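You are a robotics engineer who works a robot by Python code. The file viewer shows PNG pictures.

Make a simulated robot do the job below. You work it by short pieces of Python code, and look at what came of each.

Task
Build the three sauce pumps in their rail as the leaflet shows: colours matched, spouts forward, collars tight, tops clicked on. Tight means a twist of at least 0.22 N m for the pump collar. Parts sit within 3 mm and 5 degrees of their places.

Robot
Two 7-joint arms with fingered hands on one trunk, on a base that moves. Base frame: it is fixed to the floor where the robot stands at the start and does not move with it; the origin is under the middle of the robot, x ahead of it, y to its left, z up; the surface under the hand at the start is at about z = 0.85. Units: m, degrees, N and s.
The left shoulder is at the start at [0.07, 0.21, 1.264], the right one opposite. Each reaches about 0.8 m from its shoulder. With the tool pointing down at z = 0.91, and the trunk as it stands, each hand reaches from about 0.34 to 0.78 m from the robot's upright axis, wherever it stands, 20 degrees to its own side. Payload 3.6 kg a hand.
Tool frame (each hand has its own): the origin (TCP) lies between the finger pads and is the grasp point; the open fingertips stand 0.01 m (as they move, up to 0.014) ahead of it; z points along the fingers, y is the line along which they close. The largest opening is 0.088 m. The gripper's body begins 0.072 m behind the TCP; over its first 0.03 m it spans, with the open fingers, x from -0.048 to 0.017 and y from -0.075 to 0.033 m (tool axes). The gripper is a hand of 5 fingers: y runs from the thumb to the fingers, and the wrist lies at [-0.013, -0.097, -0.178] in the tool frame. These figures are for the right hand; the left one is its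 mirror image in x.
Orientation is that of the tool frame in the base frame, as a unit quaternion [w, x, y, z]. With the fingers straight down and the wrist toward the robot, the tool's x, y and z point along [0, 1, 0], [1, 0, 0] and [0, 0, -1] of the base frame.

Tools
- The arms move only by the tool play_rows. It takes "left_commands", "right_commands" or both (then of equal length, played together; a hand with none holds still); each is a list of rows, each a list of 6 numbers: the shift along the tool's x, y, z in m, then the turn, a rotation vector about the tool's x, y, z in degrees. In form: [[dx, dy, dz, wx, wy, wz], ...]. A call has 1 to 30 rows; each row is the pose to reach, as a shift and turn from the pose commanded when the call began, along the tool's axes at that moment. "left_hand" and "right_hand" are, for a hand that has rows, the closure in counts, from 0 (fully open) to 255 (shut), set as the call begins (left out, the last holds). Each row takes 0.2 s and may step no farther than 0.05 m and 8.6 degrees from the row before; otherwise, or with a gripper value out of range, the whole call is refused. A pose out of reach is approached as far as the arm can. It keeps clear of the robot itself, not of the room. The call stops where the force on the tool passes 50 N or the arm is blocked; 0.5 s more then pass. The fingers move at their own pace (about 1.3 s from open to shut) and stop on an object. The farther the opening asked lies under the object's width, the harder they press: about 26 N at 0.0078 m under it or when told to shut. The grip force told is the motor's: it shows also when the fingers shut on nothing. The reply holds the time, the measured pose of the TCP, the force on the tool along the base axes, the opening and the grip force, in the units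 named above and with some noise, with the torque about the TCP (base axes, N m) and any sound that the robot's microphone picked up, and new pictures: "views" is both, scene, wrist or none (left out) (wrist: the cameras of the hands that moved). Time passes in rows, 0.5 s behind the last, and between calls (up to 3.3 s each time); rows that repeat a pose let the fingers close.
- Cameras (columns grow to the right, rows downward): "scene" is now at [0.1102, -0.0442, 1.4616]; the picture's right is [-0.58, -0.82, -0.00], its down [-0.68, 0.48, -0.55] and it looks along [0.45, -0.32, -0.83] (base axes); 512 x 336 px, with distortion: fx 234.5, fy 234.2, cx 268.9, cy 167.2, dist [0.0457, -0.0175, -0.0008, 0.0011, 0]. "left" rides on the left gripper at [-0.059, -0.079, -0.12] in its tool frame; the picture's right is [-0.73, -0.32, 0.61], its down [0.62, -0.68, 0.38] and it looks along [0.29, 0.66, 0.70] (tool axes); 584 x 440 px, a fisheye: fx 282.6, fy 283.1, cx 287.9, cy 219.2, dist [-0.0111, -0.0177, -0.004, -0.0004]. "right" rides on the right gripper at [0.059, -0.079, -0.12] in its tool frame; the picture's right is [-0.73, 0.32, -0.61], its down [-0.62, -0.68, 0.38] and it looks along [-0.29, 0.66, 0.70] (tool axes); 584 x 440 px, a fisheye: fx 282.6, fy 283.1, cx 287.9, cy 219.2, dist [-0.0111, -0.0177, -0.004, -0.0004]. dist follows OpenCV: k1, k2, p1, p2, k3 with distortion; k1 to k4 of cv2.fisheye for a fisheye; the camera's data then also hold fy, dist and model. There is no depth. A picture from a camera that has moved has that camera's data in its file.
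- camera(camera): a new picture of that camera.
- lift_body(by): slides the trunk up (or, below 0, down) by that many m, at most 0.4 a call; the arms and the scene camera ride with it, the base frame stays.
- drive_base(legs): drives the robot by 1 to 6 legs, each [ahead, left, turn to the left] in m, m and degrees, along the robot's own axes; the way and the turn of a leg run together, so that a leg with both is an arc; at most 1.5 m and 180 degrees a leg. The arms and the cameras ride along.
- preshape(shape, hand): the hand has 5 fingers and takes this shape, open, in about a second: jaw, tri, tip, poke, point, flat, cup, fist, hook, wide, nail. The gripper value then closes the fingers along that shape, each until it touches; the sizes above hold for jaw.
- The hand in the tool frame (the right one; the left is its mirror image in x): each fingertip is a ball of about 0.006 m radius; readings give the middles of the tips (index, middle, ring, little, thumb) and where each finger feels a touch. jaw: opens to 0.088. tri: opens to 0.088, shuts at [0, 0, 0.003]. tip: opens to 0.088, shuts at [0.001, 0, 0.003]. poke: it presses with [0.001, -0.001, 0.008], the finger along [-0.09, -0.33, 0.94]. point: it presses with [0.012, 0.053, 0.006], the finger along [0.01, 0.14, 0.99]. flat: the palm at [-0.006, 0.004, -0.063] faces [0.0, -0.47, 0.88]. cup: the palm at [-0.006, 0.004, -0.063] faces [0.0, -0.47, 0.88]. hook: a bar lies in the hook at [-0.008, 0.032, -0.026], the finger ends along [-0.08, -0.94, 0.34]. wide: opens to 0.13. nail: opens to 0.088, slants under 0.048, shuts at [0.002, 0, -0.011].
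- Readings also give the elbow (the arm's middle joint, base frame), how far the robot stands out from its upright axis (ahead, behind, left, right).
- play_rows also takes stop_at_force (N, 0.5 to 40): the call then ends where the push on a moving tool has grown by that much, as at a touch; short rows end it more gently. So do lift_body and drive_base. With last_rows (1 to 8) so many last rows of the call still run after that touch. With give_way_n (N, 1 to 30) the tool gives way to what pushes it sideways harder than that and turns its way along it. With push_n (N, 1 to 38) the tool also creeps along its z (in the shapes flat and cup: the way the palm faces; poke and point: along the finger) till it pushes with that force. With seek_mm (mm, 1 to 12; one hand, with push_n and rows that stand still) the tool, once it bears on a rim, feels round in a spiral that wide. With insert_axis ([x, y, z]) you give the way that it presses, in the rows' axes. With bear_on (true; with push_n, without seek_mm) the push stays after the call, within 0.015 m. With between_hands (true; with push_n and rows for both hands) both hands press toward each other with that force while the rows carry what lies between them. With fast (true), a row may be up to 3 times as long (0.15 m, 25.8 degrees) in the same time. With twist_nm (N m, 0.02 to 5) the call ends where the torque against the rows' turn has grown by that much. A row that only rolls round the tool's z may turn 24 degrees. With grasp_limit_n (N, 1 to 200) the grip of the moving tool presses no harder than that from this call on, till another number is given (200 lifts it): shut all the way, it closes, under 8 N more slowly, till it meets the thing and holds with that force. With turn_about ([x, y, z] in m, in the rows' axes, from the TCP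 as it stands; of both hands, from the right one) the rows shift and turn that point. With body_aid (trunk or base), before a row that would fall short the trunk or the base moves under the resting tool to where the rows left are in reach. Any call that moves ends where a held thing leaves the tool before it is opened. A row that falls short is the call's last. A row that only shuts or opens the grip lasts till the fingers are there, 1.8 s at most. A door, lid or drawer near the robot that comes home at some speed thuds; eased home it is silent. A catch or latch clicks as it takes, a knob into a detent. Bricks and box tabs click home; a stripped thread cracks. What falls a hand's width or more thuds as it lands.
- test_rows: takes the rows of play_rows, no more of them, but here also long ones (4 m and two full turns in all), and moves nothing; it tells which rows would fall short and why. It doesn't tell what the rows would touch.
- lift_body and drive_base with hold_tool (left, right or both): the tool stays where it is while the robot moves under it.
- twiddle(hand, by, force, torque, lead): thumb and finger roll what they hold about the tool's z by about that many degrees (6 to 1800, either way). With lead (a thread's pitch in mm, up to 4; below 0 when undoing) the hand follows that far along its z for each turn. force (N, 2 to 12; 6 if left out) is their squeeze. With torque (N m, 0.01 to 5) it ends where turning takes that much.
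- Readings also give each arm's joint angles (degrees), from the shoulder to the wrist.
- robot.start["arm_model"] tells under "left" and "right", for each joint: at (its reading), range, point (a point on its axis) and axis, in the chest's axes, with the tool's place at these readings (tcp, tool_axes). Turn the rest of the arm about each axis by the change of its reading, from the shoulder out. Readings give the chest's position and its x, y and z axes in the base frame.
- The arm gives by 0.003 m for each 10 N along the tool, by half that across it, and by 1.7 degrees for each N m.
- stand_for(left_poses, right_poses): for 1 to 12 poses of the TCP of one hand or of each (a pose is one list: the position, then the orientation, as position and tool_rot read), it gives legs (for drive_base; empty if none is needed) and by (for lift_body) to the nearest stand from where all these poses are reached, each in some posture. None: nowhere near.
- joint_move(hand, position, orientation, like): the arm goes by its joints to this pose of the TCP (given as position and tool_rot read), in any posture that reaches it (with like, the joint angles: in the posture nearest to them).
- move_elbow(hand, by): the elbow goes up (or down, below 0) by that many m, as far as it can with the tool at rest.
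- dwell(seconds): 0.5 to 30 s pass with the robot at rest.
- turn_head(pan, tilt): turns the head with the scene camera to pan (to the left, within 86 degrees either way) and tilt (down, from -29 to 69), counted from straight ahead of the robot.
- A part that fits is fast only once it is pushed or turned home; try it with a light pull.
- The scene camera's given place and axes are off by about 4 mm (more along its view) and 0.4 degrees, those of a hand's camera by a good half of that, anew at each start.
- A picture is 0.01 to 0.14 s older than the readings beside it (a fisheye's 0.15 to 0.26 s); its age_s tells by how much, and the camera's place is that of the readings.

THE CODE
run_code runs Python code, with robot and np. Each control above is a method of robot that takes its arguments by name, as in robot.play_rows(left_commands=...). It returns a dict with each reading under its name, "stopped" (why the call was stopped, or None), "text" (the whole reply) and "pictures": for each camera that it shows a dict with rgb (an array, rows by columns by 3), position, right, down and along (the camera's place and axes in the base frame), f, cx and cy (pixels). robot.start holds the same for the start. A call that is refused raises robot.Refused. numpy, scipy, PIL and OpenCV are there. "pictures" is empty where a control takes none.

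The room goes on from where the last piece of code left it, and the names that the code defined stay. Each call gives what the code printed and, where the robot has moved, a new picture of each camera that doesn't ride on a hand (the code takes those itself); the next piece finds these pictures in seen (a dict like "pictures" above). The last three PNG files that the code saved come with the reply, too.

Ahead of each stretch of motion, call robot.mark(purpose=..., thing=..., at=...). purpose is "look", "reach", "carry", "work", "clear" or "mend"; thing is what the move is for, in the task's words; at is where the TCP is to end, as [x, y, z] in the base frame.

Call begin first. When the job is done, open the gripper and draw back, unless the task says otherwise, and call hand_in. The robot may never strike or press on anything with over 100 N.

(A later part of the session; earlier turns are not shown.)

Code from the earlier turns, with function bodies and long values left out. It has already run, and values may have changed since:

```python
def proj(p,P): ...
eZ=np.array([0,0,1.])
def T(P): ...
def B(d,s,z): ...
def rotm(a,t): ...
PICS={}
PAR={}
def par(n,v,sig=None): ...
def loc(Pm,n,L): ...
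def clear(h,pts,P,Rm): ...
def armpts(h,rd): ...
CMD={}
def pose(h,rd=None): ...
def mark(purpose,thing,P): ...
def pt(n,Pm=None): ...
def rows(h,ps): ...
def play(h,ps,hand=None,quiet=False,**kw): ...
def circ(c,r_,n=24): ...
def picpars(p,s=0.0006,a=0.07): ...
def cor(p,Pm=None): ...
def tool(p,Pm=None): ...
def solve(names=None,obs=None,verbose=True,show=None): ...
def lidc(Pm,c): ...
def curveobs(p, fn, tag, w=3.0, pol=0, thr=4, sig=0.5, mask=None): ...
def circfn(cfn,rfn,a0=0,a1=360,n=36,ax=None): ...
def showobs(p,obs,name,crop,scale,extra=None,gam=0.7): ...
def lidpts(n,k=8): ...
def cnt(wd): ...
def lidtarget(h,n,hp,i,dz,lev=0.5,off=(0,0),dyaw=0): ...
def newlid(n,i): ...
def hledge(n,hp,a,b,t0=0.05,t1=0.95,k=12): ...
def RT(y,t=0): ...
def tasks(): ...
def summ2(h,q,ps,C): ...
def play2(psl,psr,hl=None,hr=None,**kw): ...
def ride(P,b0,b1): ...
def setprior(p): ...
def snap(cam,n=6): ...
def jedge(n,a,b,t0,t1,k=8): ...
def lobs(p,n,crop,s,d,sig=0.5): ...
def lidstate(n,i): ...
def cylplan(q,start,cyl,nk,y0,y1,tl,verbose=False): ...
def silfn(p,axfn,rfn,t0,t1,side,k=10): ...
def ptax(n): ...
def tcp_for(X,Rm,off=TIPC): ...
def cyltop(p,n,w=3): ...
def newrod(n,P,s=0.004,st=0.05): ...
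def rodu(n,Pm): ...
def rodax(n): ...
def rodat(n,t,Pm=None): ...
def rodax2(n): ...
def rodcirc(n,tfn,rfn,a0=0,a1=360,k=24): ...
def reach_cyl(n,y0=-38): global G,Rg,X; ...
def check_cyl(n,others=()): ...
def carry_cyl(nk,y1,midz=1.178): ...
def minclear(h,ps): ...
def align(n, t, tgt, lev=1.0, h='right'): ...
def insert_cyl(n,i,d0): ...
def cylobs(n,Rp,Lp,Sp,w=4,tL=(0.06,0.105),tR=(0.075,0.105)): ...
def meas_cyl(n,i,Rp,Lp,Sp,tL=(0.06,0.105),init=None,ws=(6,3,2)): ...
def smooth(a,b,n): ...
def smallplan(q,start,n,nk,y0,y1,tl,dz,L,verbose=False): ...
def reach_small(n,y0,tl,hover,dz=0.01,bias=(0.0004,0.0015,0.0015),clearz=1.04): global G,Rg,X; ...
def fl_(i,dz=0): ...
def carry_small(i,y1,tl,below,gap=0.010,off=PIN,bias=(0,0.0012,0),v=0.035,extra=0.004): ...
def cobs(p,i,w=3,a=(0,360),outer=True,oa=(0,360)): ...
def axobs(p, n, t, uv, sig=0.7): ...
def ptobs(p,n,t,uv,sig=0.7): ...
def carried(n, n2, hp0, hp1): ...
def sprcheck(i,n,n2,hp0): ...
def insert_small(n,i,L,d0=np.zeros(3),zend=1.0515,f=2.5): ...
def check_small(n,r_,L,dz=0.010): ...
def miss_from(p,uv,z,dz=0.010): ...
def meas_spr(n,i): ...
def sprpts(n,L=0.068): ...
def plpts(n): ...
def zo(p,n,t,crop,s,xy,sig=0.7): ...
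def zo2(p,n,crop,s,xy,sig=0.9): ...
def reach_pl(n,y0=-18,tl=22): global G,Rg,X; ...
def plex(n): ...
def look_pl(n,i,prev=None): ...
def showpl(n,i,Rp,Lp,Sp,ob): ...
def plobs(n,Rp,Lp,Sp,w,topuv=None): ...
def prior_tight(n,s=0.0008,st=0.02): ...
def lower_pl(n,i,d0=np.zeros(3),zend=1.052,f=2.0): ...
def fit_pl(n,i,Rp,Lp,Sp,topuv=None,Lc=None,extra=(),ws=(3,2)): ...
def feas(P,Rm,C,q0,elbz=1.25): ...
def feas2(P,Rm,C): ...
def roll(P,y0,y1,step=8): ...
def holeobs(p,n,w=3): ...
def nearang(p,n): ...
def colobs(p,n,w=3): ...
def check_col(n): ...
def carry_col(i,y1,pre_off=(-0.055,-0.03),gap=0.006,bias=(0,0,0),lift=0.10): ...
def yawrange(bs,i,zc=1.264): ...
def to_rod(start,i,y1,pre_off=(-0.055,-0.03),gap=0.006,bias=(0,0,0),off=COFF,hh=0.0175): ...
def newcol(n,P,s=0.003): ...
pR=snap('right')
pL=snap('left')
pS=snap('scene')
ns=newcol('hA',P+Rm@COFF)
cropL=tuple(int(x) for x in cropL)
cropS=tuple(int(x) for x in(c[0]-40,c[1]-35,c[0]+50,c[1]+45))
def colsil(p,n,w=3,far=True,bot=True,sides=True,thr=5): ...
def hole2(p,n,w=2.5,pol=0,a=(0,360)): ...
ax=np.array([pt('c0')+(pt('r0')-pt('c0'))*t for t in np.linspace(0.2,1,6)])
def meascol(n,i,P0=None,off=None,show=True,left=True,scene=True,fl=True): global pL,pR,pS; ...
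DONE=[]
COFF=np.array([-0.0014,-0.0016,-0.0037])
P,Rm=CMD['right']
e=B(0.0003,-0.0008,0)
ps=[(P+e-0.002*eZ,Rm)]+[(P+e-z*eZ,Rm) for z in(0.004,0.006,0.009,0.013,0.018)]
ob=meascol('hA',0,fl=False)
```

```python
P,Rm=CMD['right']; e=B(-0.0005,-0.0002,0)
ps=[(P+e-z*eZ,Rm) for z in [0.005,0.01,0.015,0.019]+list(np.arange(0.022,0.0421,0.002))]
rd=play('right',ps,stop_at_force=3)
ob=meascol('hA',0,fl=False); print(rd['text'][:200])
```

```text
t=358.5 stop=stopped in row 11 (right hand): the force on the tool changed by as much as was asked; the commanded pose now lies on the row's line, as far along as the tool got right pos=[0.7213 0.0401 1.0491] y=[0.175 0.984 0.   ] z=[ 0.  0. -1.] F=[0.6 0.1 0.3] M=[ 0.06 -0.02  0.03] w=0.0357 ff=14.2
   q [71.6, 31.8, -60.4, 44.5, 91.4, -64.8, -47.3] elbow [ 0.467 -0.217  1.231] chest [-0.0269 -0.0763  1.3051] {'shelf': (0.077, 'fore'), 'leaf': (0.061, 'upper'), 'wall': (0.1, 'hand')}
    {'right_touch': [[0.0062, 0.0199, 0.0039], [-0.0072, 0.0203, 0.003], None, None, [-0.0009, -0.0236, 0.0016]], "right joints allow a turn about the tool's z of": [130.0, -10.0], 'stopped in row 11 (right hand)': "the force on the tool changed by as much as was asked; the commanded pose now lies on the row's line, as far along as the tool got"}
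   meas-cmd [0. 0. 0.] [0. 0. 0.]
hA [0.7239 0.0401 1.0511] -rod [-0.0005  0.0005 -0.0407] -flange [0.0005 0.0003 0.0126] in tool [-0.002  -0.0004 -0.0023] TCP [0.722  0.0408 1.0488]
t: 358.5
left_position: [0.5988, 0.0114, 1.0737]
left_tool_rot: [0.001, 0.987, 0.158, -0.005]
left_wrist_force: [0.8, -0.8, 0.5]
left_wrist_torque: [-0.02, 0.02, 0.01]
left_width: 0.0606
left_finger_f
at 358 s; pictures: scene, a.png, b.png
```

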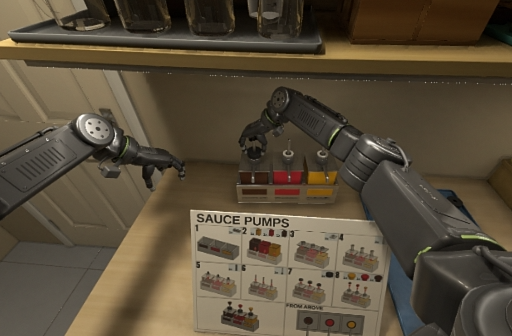

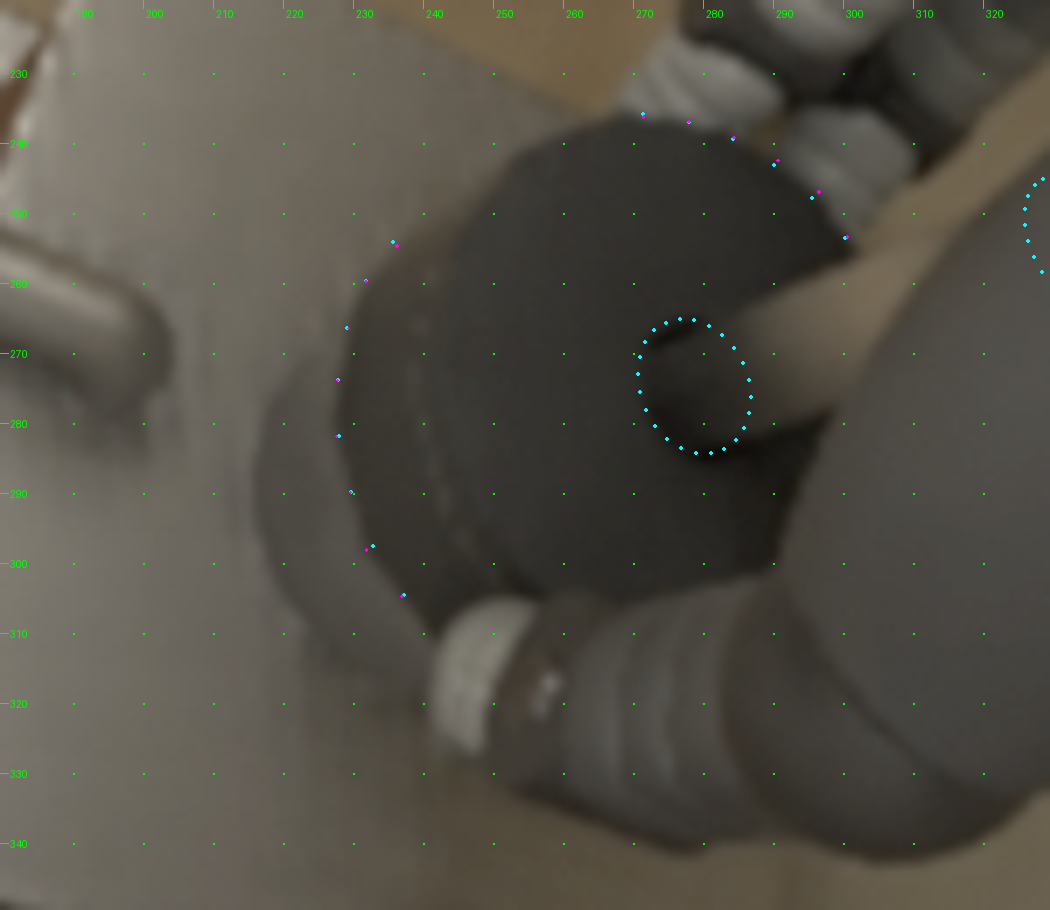

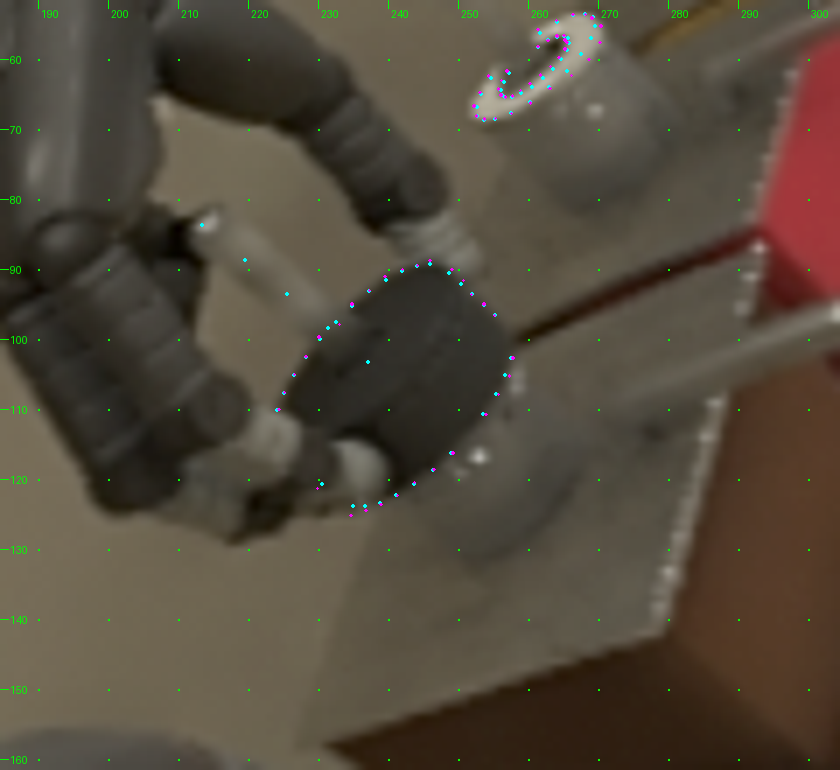

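```python
def yawof(Rm): y=T(Rm[:,1]); return np.degrees(np.arctan2(y[1],y[0]))
def about(start,off,ang,step=8.4,dz=0,ease=True):
    # turn clockwise (seen from above) by ang about the plumb line through the tool point off
    P,Rm=start; A_=P+Rm@np.array([off[0],off[1],0]); n=int(np.ceil(abs(ang)/step)); out=[]
    for k in range(1,n+1):
        M=rotm(eZ,-np.radians(ang)*k/n); out.append((A_+M@(P-A_)+dz*k/n*eZ,M@Rm))
    return out
def short(rd,h='right'):
    P,Rm=pose(h,rd); print(f"t={rd['t']} stop={str(rd['stopped'])[:90]} pos={T(P)} yaw={yawof(Rm):.1f} z={T(Rm[:,2]).round(3)} F={T(rd[h+'_wrist_force']).round(1)} M={T(rd[h+'_wrist_torque']).round(2)} w={rd[h+'_width']} ff={rd[h+'_finger_force']} q={rd[h+'_joint angles']}",min(v for v in clear(h,*armpts(h,rd)).values()),[k+': '+str(v) for k,v in rd.items() if 'sound' in k or 'heard' in k or 'micro' in k])
mark('work','screw the collar onto the chocolate pump',B(0.722,0.0408,1.038))
ps=about(CMD['right'],(-0.0016,-0.0008),84)
print(minclear('right',ps), robot.test_rows(right_commands=rows('right',ps))['text'][:100])
rd=play('right',ps,quiet=True,push_n=4,twist_nm=0.15); short(rd); print(rd['text'][-900:])
ob=meascol('hA',0,fl=False)
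```

```text
(0.057, np.float64(5.9065006952080416e-05), np.float64(4.186600895539996)) every row is in reach
right fingertips at the last pose, as now bent (base frame): [[0.706, -0.25, 1
t=361.3 stop=None pos=[0.7233 0.0412 1.0473] yaw=-4.1 z=[ 0.008  0.001 -1.   ] F=[-0.4 -1.3  3.8] M=[-0.02 -0.01  0.02] w=0.0356 ff=13.9 q=[70.2, 31.0, -68.6, 67.6, 35.4, -78.6, 69.5] (0.049, 'upper') []
473]
right_tool_rot: [0.003, 0.853, 0.522, 0.003]
right_wrist_force: [-0.9, -1.0, 3.8]
right_wrist_torque: [-0.02, 0.0, 0.02]
right_width: 0.0356
right_finger_force: 13.9
right_shape: tri
right_fingertips: [[0.0069, 0.0227, 0.0034], [-0.0077, 0.0232, 0.0034], [-0.0212, -0.0036, -0.055], [-0.0315, -0.0039, -0.0595], [0.0009, -0.0285, 0.0017]]
right_touch: [[0.0048, 0.02, 0.0039], [-0.0072, 0.0198, 0.0029], -, -, [-0.0003, -0.0238, 0.0024]]
right_joint angles: [70.2, 31.0, -68.6, 67.6, 35.4, -78.6, 69.5]
right_elbow: [0.3432, -0.3801, 1.2206]
right joints allow a turn about the tool's z of: [40.0, -90.0]
trunk travel left (down, up): [-0.84, 0.1]
robot x, y, heading: [-0.0319, -0.0744, 6.9]
stands out: [0.73, 0.267, 0.32, 0.421]
chest position: [-0.0275, -0.0768, 1.3039]
chest axes: [[0.9925, 0.1224, -0.0032], [-0.1224, 0.9925, 0.0009], [0.0033, -0.0005, 1.0]]
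head pan, tilt: [-26.1, 42.0]
hA [0.7235 0.0392 1.0499] -rod [-0.0009 -0.0004 -0.0419] -flange [ 0.0001 -0.0007  0.0114] in tool [-0.0025 -0.0004 -0.0027] TCP [0.7241 0.0417 1.0472]
at 361 s; pictures: scene, a.png, b.png
```

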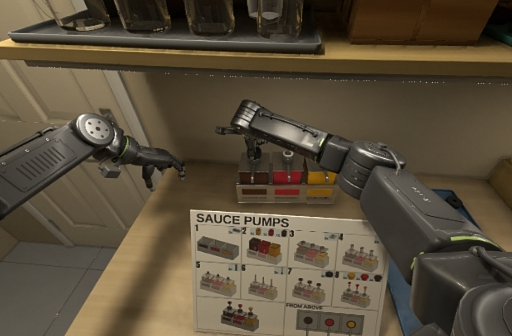

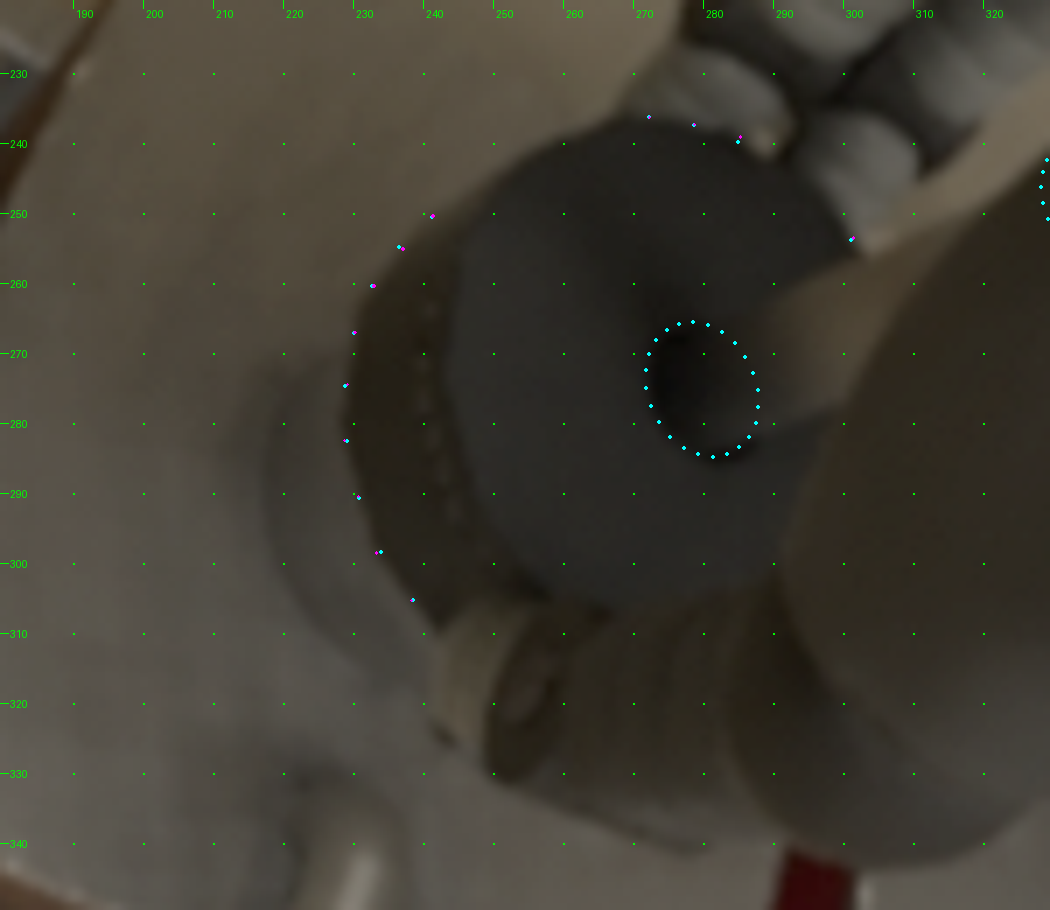

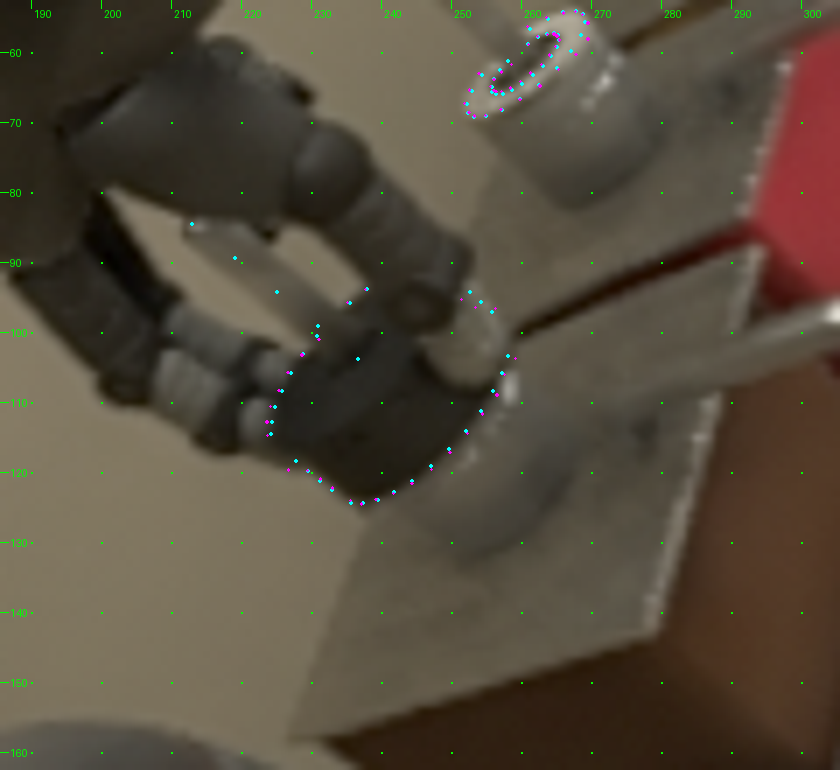

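```python
OPEN=cnt(0.056)
def back(ang,shift=np.zeros(3)):
    # open, shift a little, roll the empty hand back (anticlockwise) by ang
    P,Rm=CMD['right']; n=int(np.ceil(ang/22)); ps=[(P+shift,Rm)]
    w=np.array([0.5-0.5*np.cos(np.pi*k/(n+1)) for k in range(1,n+2)]); w=0.5*w+0.5*np.arange(1,n+2)/(n+1)
    ps+=[(P+shift,Rm@rotm(eZ,-np.radians(ang)*x)) for x in w]
    return play('right',ps,OPEN,quiet=True)
def stroke(ang,off=(-0.0005,-0.001),tw=0.15,push=3,step=8.4,lim=14,close=True):
    ps=([CMD['right']] if close else [])+about(CMD['right'],off,ang,step)
    rd=play('right',ps,255,quiet=True,push_n=push,twist_nm=tw,grasp_limit_n=lim)
    if not rd['stopped']: P=ps[-1][0].copy(); P[2]=pose('right')[0][2]; CMD['right']=(P,ps[-1][1])
    short(rd); return rd
P=ps[-1][0].copy(); P[2]=pose('right')[0][2]; CMD['right']=(P,ps[-1][1]); print(T(P),yawof(ps[-1][1]))
# start of first stroke was cmd (0.7213,0.0401)
sh=B(0.7225,0.0400,P[2])-P; sh[2]=-0.0005; print(T(sh))
rd=back(84,sh); short(rd)
ob=meascol('hA',0,P0=pt('hA'),fl=False)
```

```text
[0.7236 0.0406 1.0473] -4.102273513237535
[-0.0011 -0.0006 -0.0005]
t=363.2 stop=None pos=[0.7225 0.0423 1.0455] yaw=80.1 z=[ 0.004  0.    -1.   ] F=[ 0.2 -0.9  0.1] M=[-0.01  0.04  0.03] w=0.0558 ff=0.0 q=[71.5, 31.4, -60.5, 43.5, 91.7, -64.6, -48.4] (0.059, 'upper') []
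hA [0.7228 0.0411 1.0499] -rod [-0.0016  0.0015 -0.0419] -flange [-0.0006  0.0013  0.0114] in tool [-0.0001  0.0004 -0.0049] TCP [0.7227 0.0407 1.045 ]
at 363 s; pictures: scene, a.png, b.png
```

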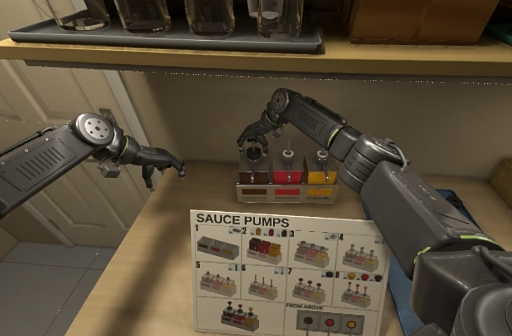

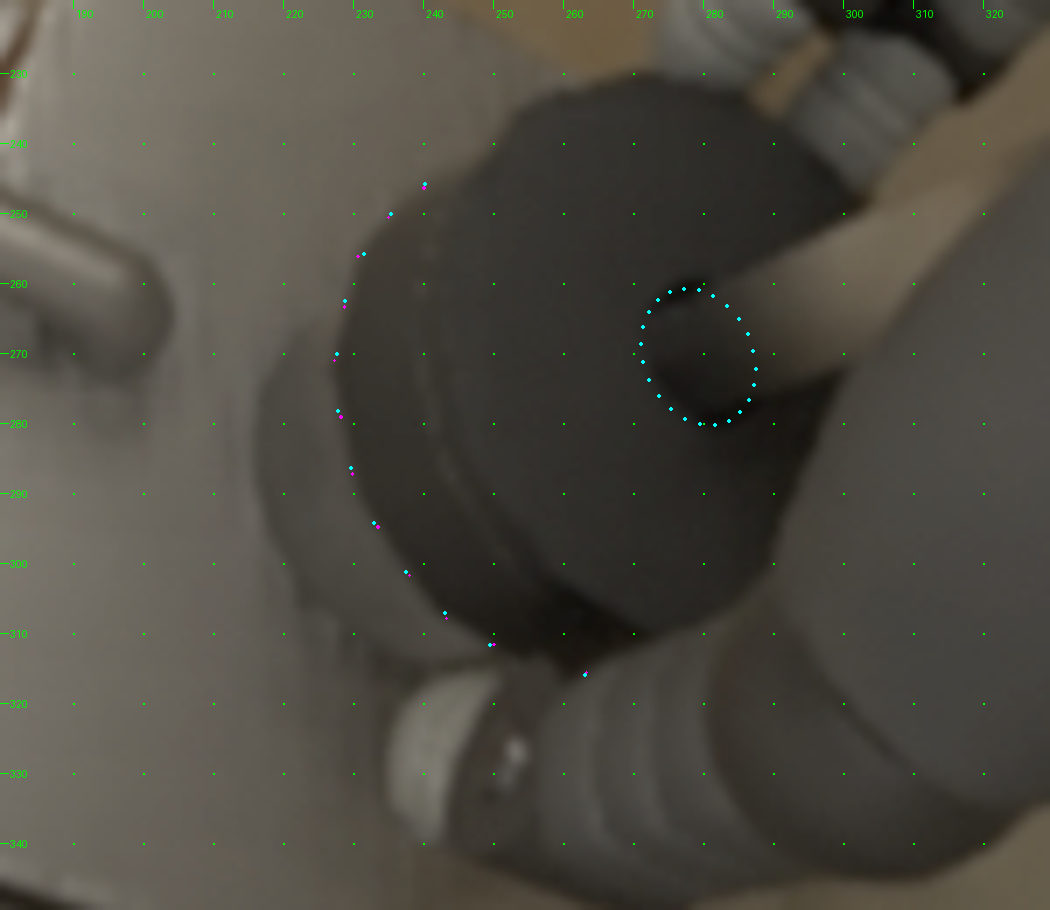

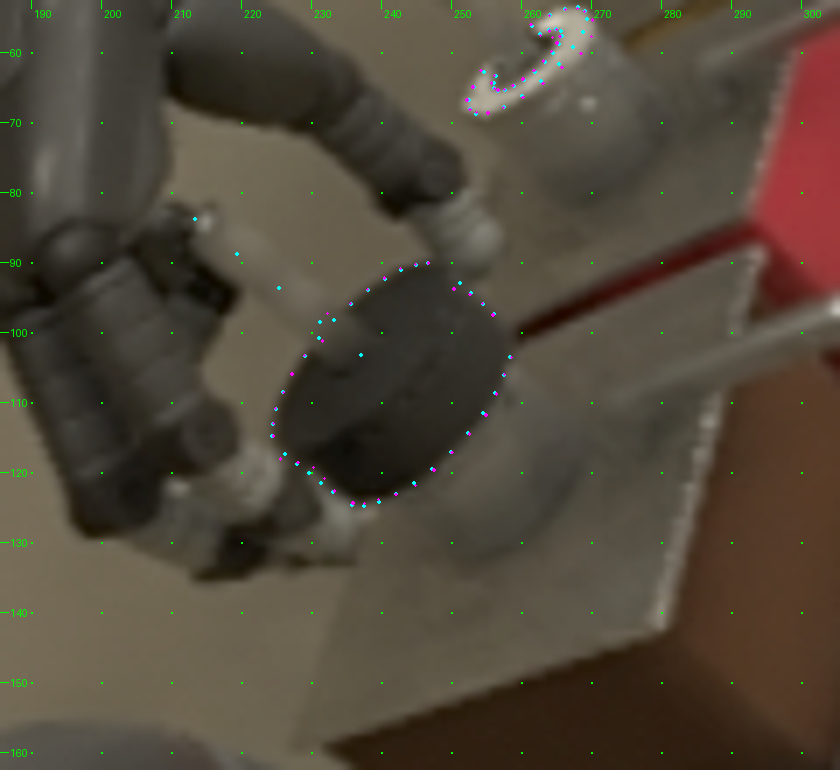

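```python
CMD['right']=(B(*T(CMD['right'][0])[:2],pose('right')[0][2]),CMD['right'][1])
rd=stroke(84,off=(-0.0005,-0.0005))
ob=meascol('hA',0,P0=pt('hA'),fl=False,show=False)
if not rd['stopped']:
    P=CMD['right'][0]; sh=B(0.7225,0.0400,P[2]+0.0008)-P
    rd=back(84,sh); short(rd)
    ob=meascol('hA',0,P0=pt('hA'),fl=False)
```

```text
t=367.1 stop=None pos=[0.7215 0.0416 1.0433] yaw=-3.6 z=[ 0.007  0.003 -1.   ] F=[ 0.2 -1.1  3.2] M=[-0.02  0.01  0.03] w=0.0376 ff=13.8 q=[69.8, 31.2, -68.7, 68.0, 35.4, -78.3, 69.6] (0.046, 'upper') []
hA [0.7228 0.0413 1.0492] -rod [-0.0016  0.0017 -0.0425] -flange [-0.0007  0.0015  0.0108] in tool [-0.0002 -0.0001 -0.0066] TCP [0.7229 0.0415 1.0426]
t=369.2 stop=None pos=[0.7215 0.0417 1.0429] yaw=80.0 z=[ 0.002 -0.002 -1.   ] F=[-0.2 -1.1  0.2] M=[ 0.04  0.03 -0.01] w=0.0568 ff=0.2 q=[71.4, 31.4, -60.7, 43.5, 91.6, -64.4, -48.1] (0.059, 'upper') []
hA [0.7214 0.0429 1.0499] -rod [-0.003   0.0034 -0.0419] -flange [-0.0021  0.0031  0.0115] in tool [ 0.0007  0.0016 -0.0071] TCP [0.7218 0.0412 1.0428]
at 369 s; pictures: scene, a.png, b.png
```

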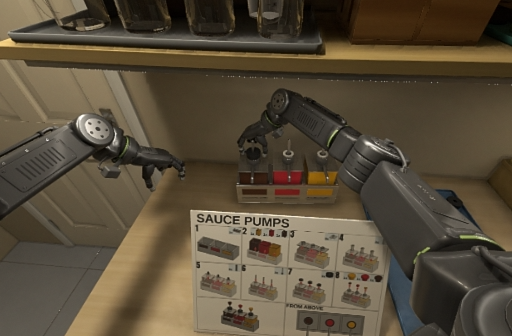

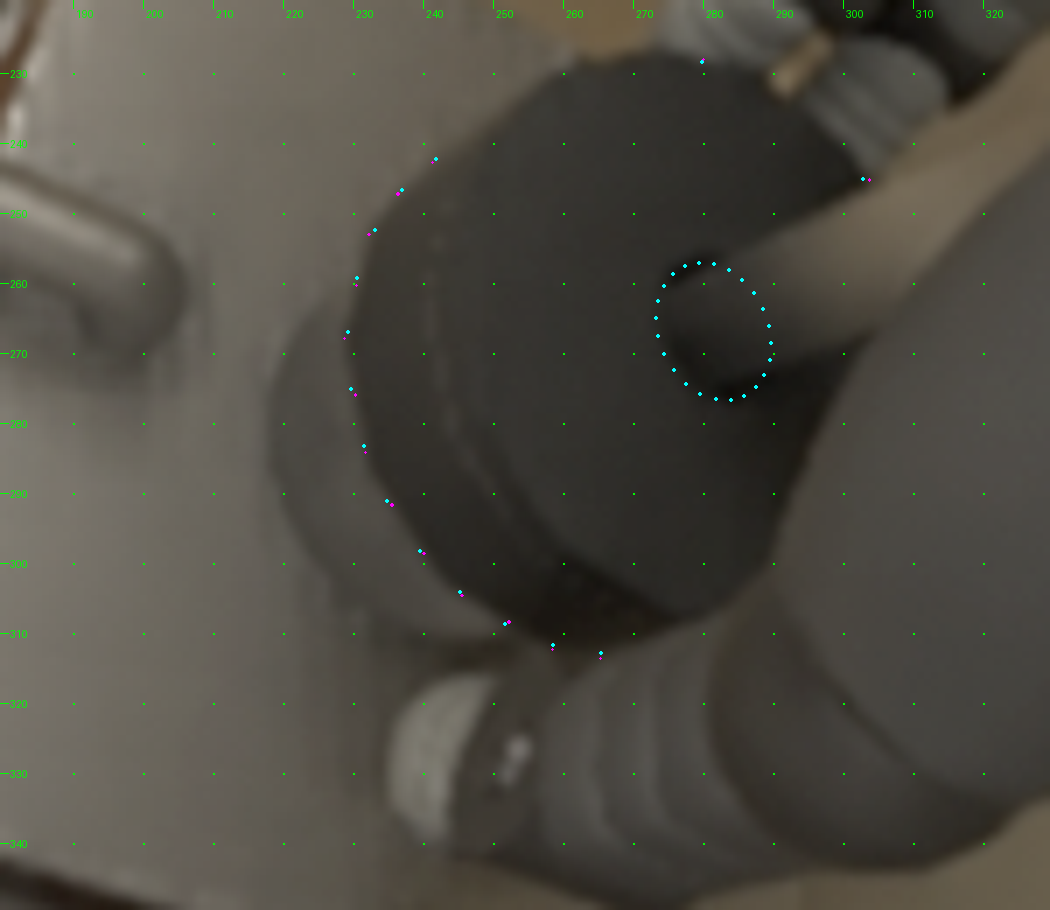

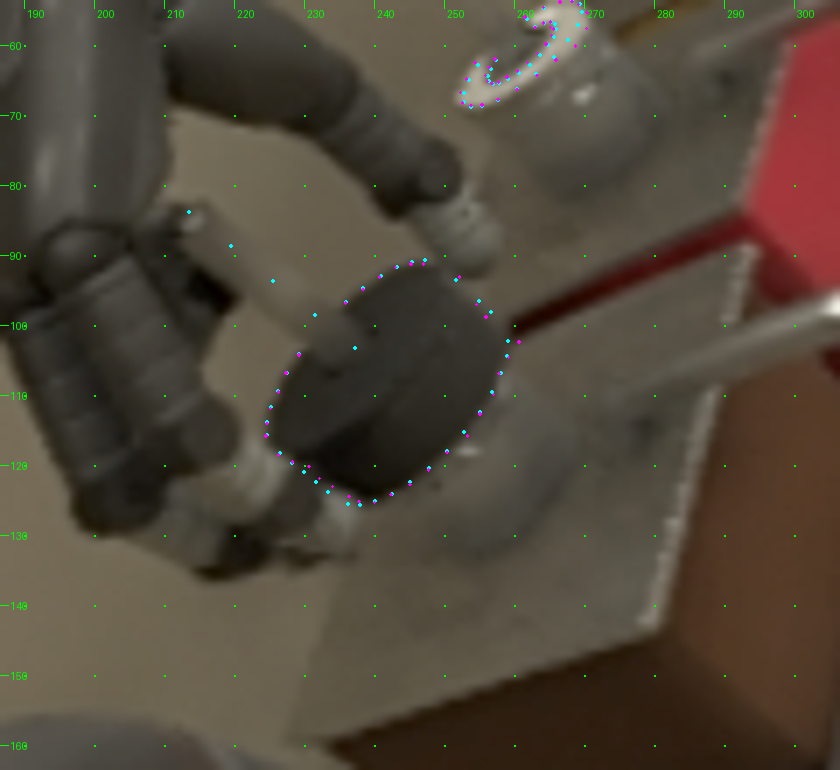

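```python
print({k:round(v,4) for k,v in PAR.items() if k.split('.')[0] in('m0','m1','m2','lid')})
showobs(pS,ob,'a.png',cropS,10,extra=lidpts('m0'))
showobs(pR,ob,'b.png',(100,170,340,400),4,extra=lidpts('m0'))
showobs(pL,ob,'c.png',(200,60,340,190),7,extra=lidpts('m0'))
```

```text
{'lid.w': 0.0488, 'lid.n': 0.0305, 'lid.ri': 0.0131, 'lid.ro': 0.018, 'm1.d': 0.735, 'm1.s': -0.0686, 'm1.z': 1.005, 'm1.a': 0.0721, 'm0.d': 0.7242, 'm0.s': 0.0401, 'm0.z': 1.0049, 'm0.a': 0.0667, 'm2.d': 0.7405, 'm2.s': -0.1794, 'm2.z': 1.0049, 'm2.a': 0.102}
at 369 s; pictures: a.png, b.png, c.png
```

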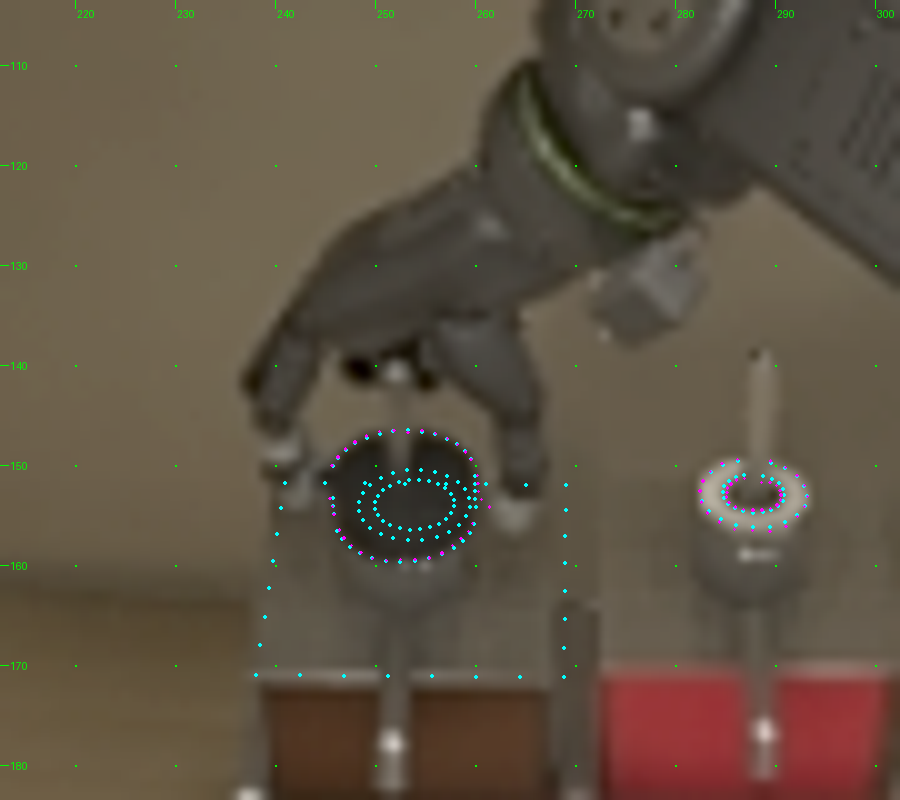

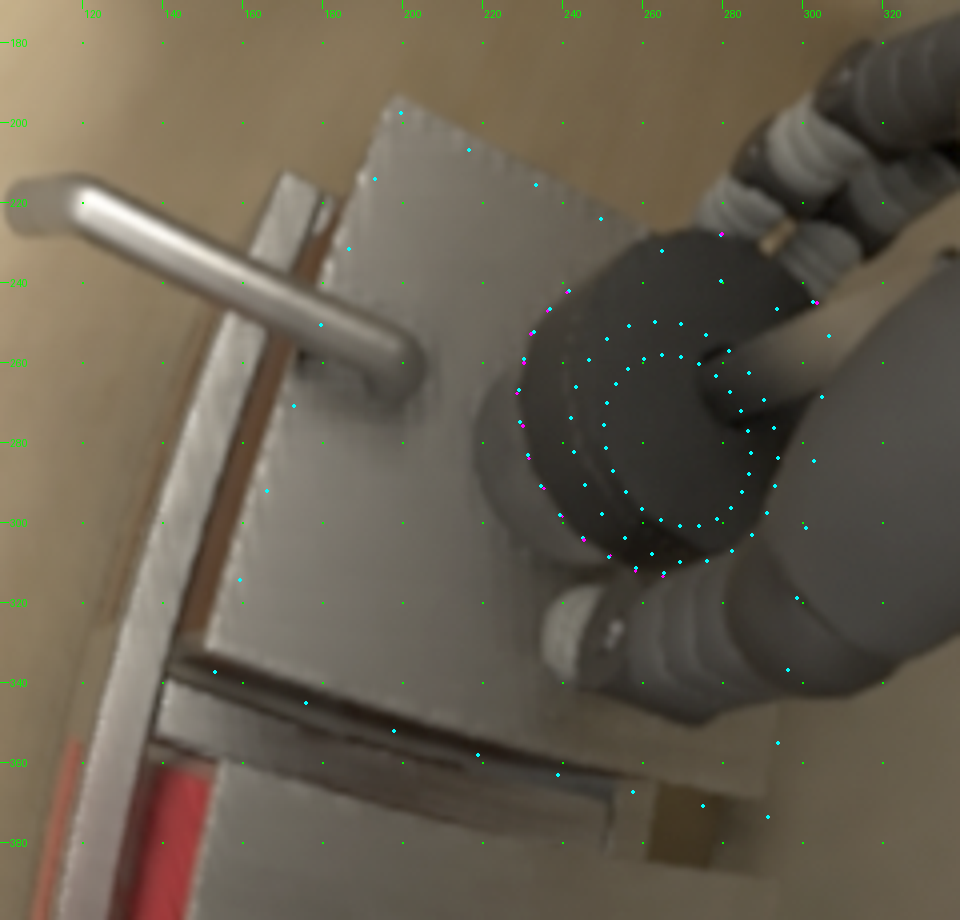

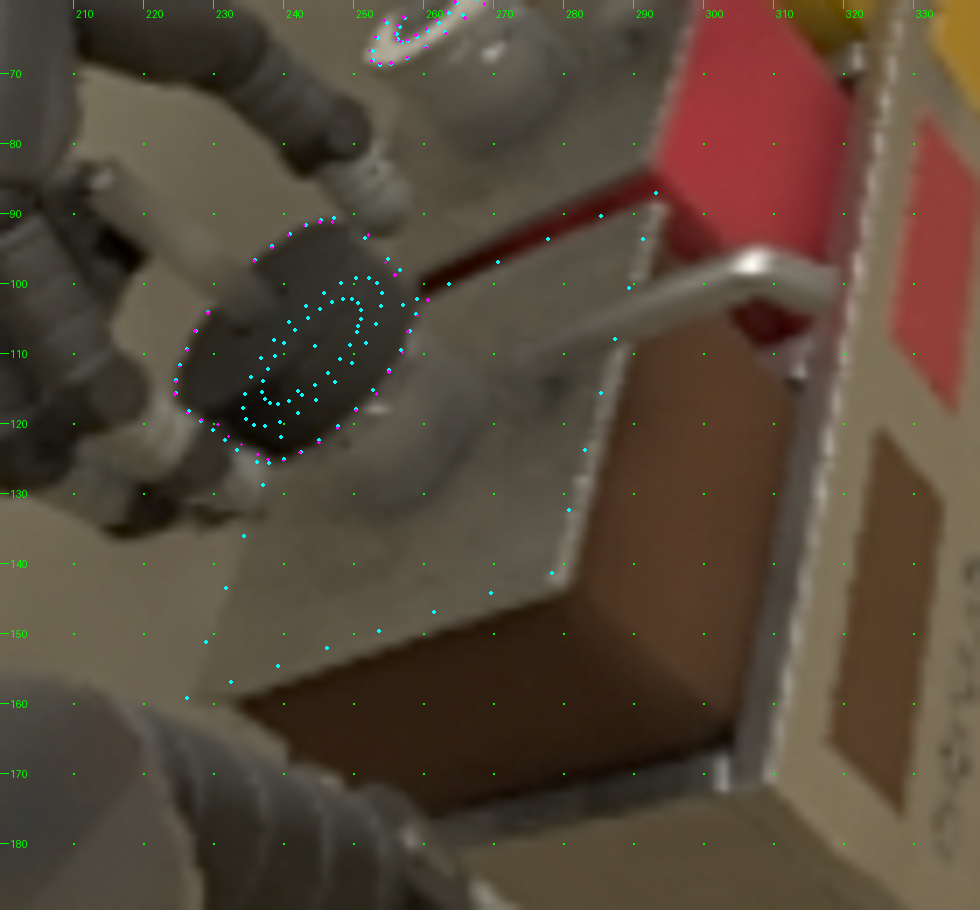

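```python
def edgefn(n,a,b,t0=0.08,t1=0.92,k=12,dz=0):
    t=np.linspace(t0,t1,k)[:,None]
    def f(Pm):
        A_,B_=loc(Pm,n,np.array([lidc(Pm,a),lidc(Pm,b)])+[0,0,Pm[n+'.z']+dz]); u=(B_-A_)/np.linalg.norm(B_-A_); return A_+t*(B_-A_),np.tile(u,(k,1))
    return f
print(list(PICS)[-24:])
def newlid(n,src,s=0.003,sa=0.05):
    par(n+'.d',PAR[src+'.d'],s); par(n+'.s',PAR[src+'.s'],s); par(n+'.z',PAR[src+'.z'],0.0003); par(n+'.a',PAR[src+'.a'],sa); return [n+'.d',n+'.s',n+'.a']
def lidobs(p,n,edges_,w,thr=4,**k):
    ob=[]
    for e in edges_:
        a,b=e[:2]; kw=dict(zip(('t0','t1'),e[2:4]))
        ob.append(curveobs(p,edgefn(n,a,b,**kw),n+a+b,w=w,pol=e[4] if len(e)>4 else 0,thr=thr))
    return [o for o in ob if len(o[2])]
ns=newlid('mA','m0'); PAR['mA.d']-=0.0025; PAR['mA.s']+=0.0028
for w in (3,2):
    ob=lidobs(pR,'mA',[('FL','FR',0.05,0.95),('FL','BL',0.05,0.55),('FR','BR',0.05,0.95)],w)+lidobs(pL,'mA',[('FL','BL',0.05,0.95),('FR','BR',0.05,0.55),('BL','BR',0.05,0.3)],w)+lidobs(pS,'mA',[('FL','FR',0.05,0.95)],1.5)
    solve(ns,ob,verbose=w<3)
lidstate('mA',0); lidstate('m0',0)
showobs(pR,ob,'b.png',(100,170,340,440),4,extra=np.vstack([lidpts('mA'),lidpts('m1')]))
showobs(pL,ob,'c.png',(200,30,340,190),6,extra=np.vstack([lidpts('mA'),lidpts('m1')]))
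```

```text
['R_213', 'L_214', 'S_215', 'R_216', 'L_217', 'S_218', 'R_219', 'L_220', 'S_221', 'R_222', 'L_223', 'S_224', 'R_225', 'L_226', 'S_227', 'R_228', 'L_229', 'S_230', 'R_231', 'L_232', 'S_233', 'R_234', 'L_235', 'S_236']
R_234:mAFLFR=0.44 R_234:mAFLBL=0.27 R_234:mAFRBR=0.27 L_235:mAFLBL=1.12 L_235:mAFRBR=0.49 L_235:mABLBR=0.44 S_236:mAFLFR=0.55
mA.d=0.7214(0.1); mA.s=0.0428(0.1); mA.a=0.0688(2.2)
mA back,left,z [  -3.3    2.3 1004.9] yaw -0.15
m0 back,left,z [  -0.7   -0.5 1004.9] yaw -0.27
at 369 s; pictures: b.png, c.png
```

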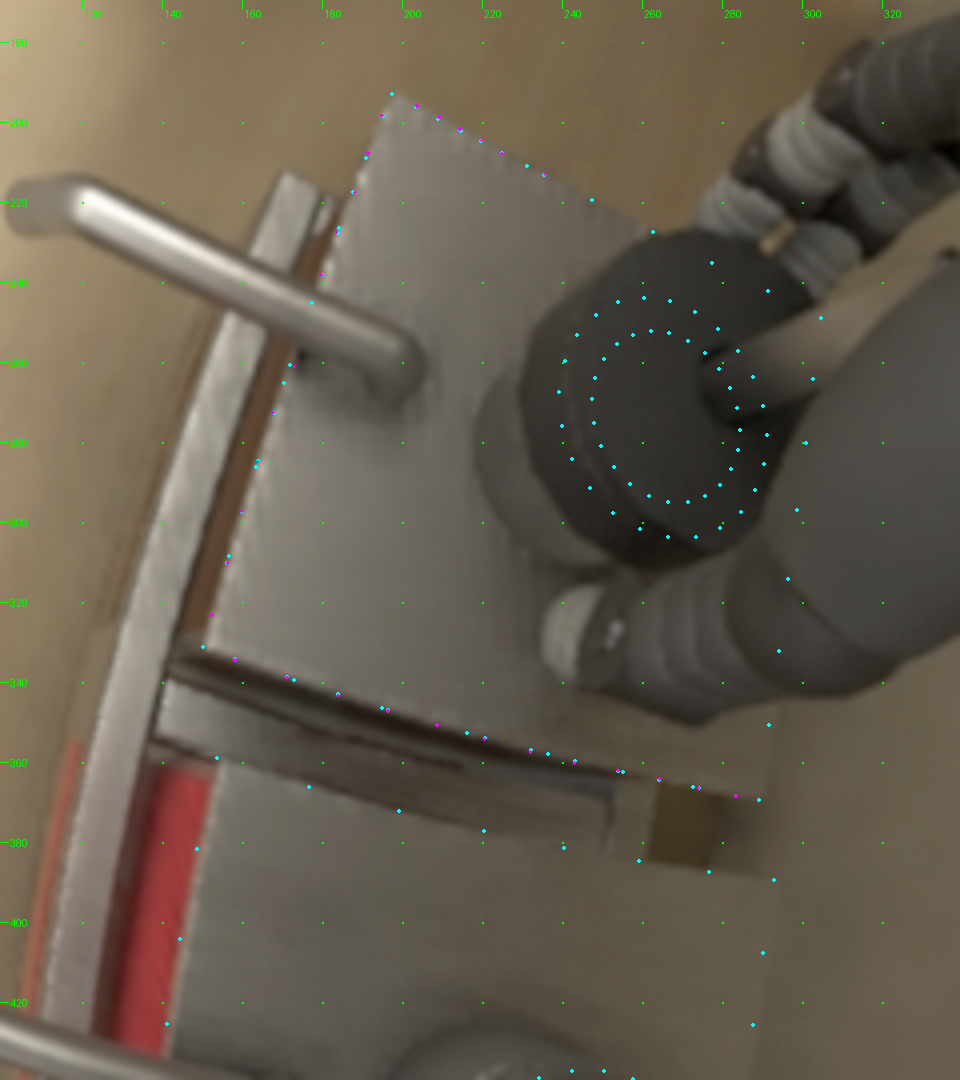

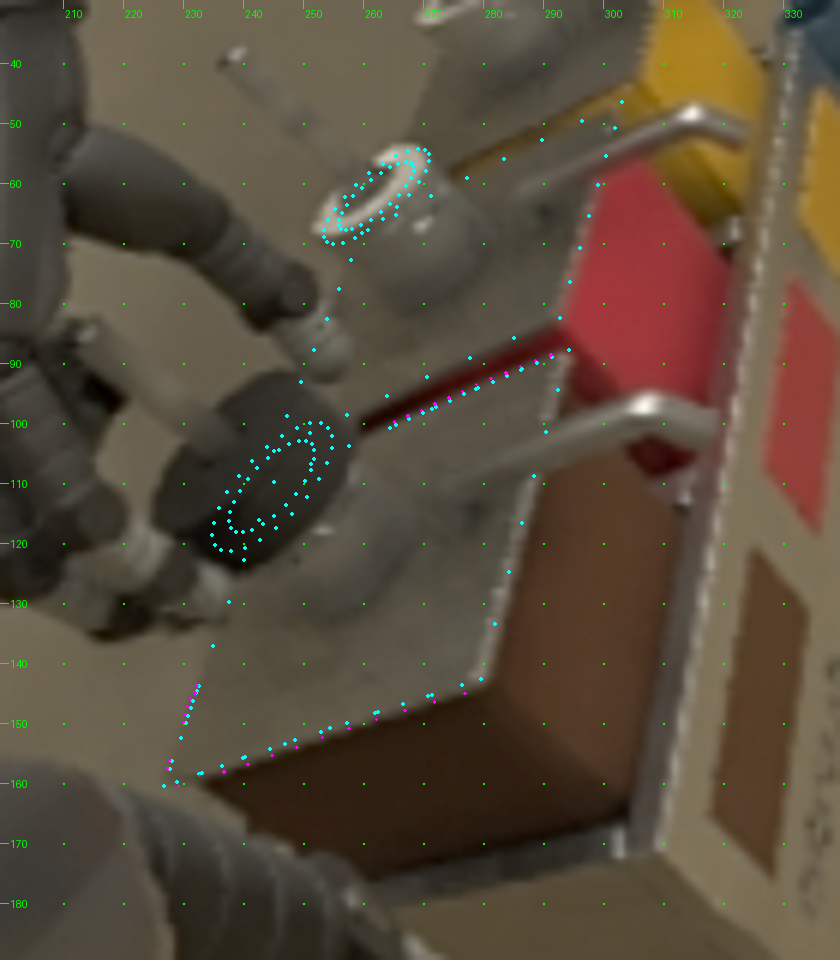

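```python
def colz(pl,psn=None,pr=None,lid='mA',z0=1.05,redges=None):
    ns=newlid('mT',lid); par('hT.z',z0,0.005)
    cf=lambda Pm:B(Pm['mT.d'],Pm['mT.s'],Pm['hT.z'])
    for w in(3,2,1.5):
        ob=[]
        for p in (pl,psn,pr):
            if p is None: continue
            v=T(cor(p)['position']-cf(PAR)); a=np.degrees(np.arctan2(v[1],v[0]))
            ob+=[curveobs(p,circfn(cf,lambda Pm:Pm['col.r'],a+105,a+255,14),'far',w=w,pol=-1,thr=5),curveobs(p,circfn(lambda Pm:cf(Pm)-Pm['col.h']*eZ,lambda Pm:Pm['col.r'],a-75,a+75,14),'bot',w=w,pol=-1,thr=5)]
        if pl: ob+=lidobs(pl,'mT',[('FL','BL',0.05,0.95),('FR','BR',0.05,0.55),('BL','BR',0.05,0.3)],w)
        if psn: ob+=lidobs(psn,'mT',[('FL','FR',0.05,0.95)],1.5)
        if pr: ob+=lidobs(pr,'mT',redges or [('FL','FR',0.05,0.95),('FL','BL',0.05,0.55),('FR','BR',0.05,0.95)],w)
        ob=[o for o in ob if len(o[2])]; solve(ns+['hT.z'],ob,verbose=False)
    print((pl or pr)['name'],'lid',round(PAR['mT.d'],4),round(PAR['mT.s'],4),round(np.degrees(PAR['mT.a']-PAR['rail.a']),1),'collar z',round(PAR['hT.z'],4)); return ob
g=lambda n:PICS[n] if isinstance(PICS[n],dict) else PICS[n]
for k,lid in((222,'m0'),(225,'m0'),(228,'m0'),(231,'m0'),(234,'mA')):
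    colz(g('L_%d'%(k+1)),g('S_%d'%(k+2)),lid=lid)
    if k in(222,228,234): colz(g('L_%d'%(k+1)),g('S_%d'%(k+2)),g('R_%d'%k),lid=lid)
```

```text
L_223 lid 0.7234 0.0403 -0.1 collar z 1.0512
L_223 lid 0.7237 0.0395 -0.8 collar z 1.0513
L_226 lid 0.7227 0.0403 -1.7 collar z 1.0503
L_229 lid 0.722 0.042 0.2 collar z 1.0504
L_229 lid 0.7223 0.0408 -0.3 collar z 1.0504
L_232 lid 0.7219 0.0421 -0.6 collar z 1.0497
L_235 lid 0.7214 0.0436 -0.4 collar z 1.0499
L_235 lid 0.7214 0.0429 -0.1 collar z 1.0501
at 369 s; pictures: none, as the robot has not moved
```

```python
OPEN=cnt(0.068)
def back(ang,shift=np.zeros(3)):
    P,Rm=CMD['right']; n=int(np.ceil(ang/15)); ps=[(P+0.5*shift,Rm)]
    w=np.array([0.5-0.5*np.cos(np.pi*k/n) for k in range(1,n+1)]); w=0.7*w+0.3*np.arange(1,n+1)/n
    ps+=[(P+shift,Rm@rotm(eZ,-np.radians(ang)*x)) for x in w]
    return play('right',ps,OPEN,quiet=True)
def stroke(ang,off=(-0.0005,-0.001),tw=0.15,push=3,step=8.4,lim=14,nclose=2,shift=np.zeros(3),pre=np.zeros(3)):
    P,Rm=CMD['right']; st=(P+pre,Rm); ab=about(st,off,ang,step)
    ps=[st]*nclose+[(p_+shift*(k+1)/len(ab),r_) for k,(p_,r_) in enumerate(ab)]
    rd=play('right',ps,255,quiet=True,push_n=push,twist_nm=tw,grasp_limit_n=lim)
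    if not rd['stopped']: P=ps[-1][0].copy(); P[2]=pose('right')[0][2]; CMD['right']=(P,ps[-1][1])
    short(rd); return rd
CMD['right']=(B(*T(CMD['right'][0])[:2],pose('right')[0][2]),CMD['right'][1])
rd=stroke(92,shift=B(0.002,0,0),nclose=1)
pL=snap('left'); pS=snap('scene'); colz(pL,pS)
if not rd['stopped']:
    P=CMD['right'][0]; sh=B(0.7245,0.0395,P[2]+0.003)-P
    rd=back(94,sh); short(rd)
    pL=snap('left'); pS=snap('scene'); pR=snap('right'); ob=colz(pL,pS,pR,lid='mT')
    showobs(pR,ob,'b.png',(100,170,340,400),4); showobs(pL,ob,'c.png',(200,60,340,190),7)
```

```text
t=373.5 stop=None pos=[0.7244 0.0408 1.0411] yaw=-11.9 z=[-0.003  0.005 -1.   ] F=[-1.6 -1.6  3.8] M=[0.02 0.03 0.04] w=0.037 ff=14.0 q=[70.2, 28.2, -68.4, 63.6, 33.5, -82.0, 75.5] (0.048, 'upper') []
L_237 lid 0.7258 0.0438 -1.0 collar z 1.0497
t=376.0 stop=None pos=[0.7242 0.0403 1.0419] yaw=82.0 z=[-0.     0.002 -1.   ] F=[ 0.1 -1.3  0.3] M=[-0.01  0.01 -0.02] w=0.0665 ff=0.0 q=[72.7, 29.9, -61.7, 39.0, 94.4, -65.5, -53.2] (0.064, 'upper') []
L_239 lid 0.7246 0.0446 -1.0 collar z 1.0493
at 376 s; pictures: scene, b.png, c.png
```

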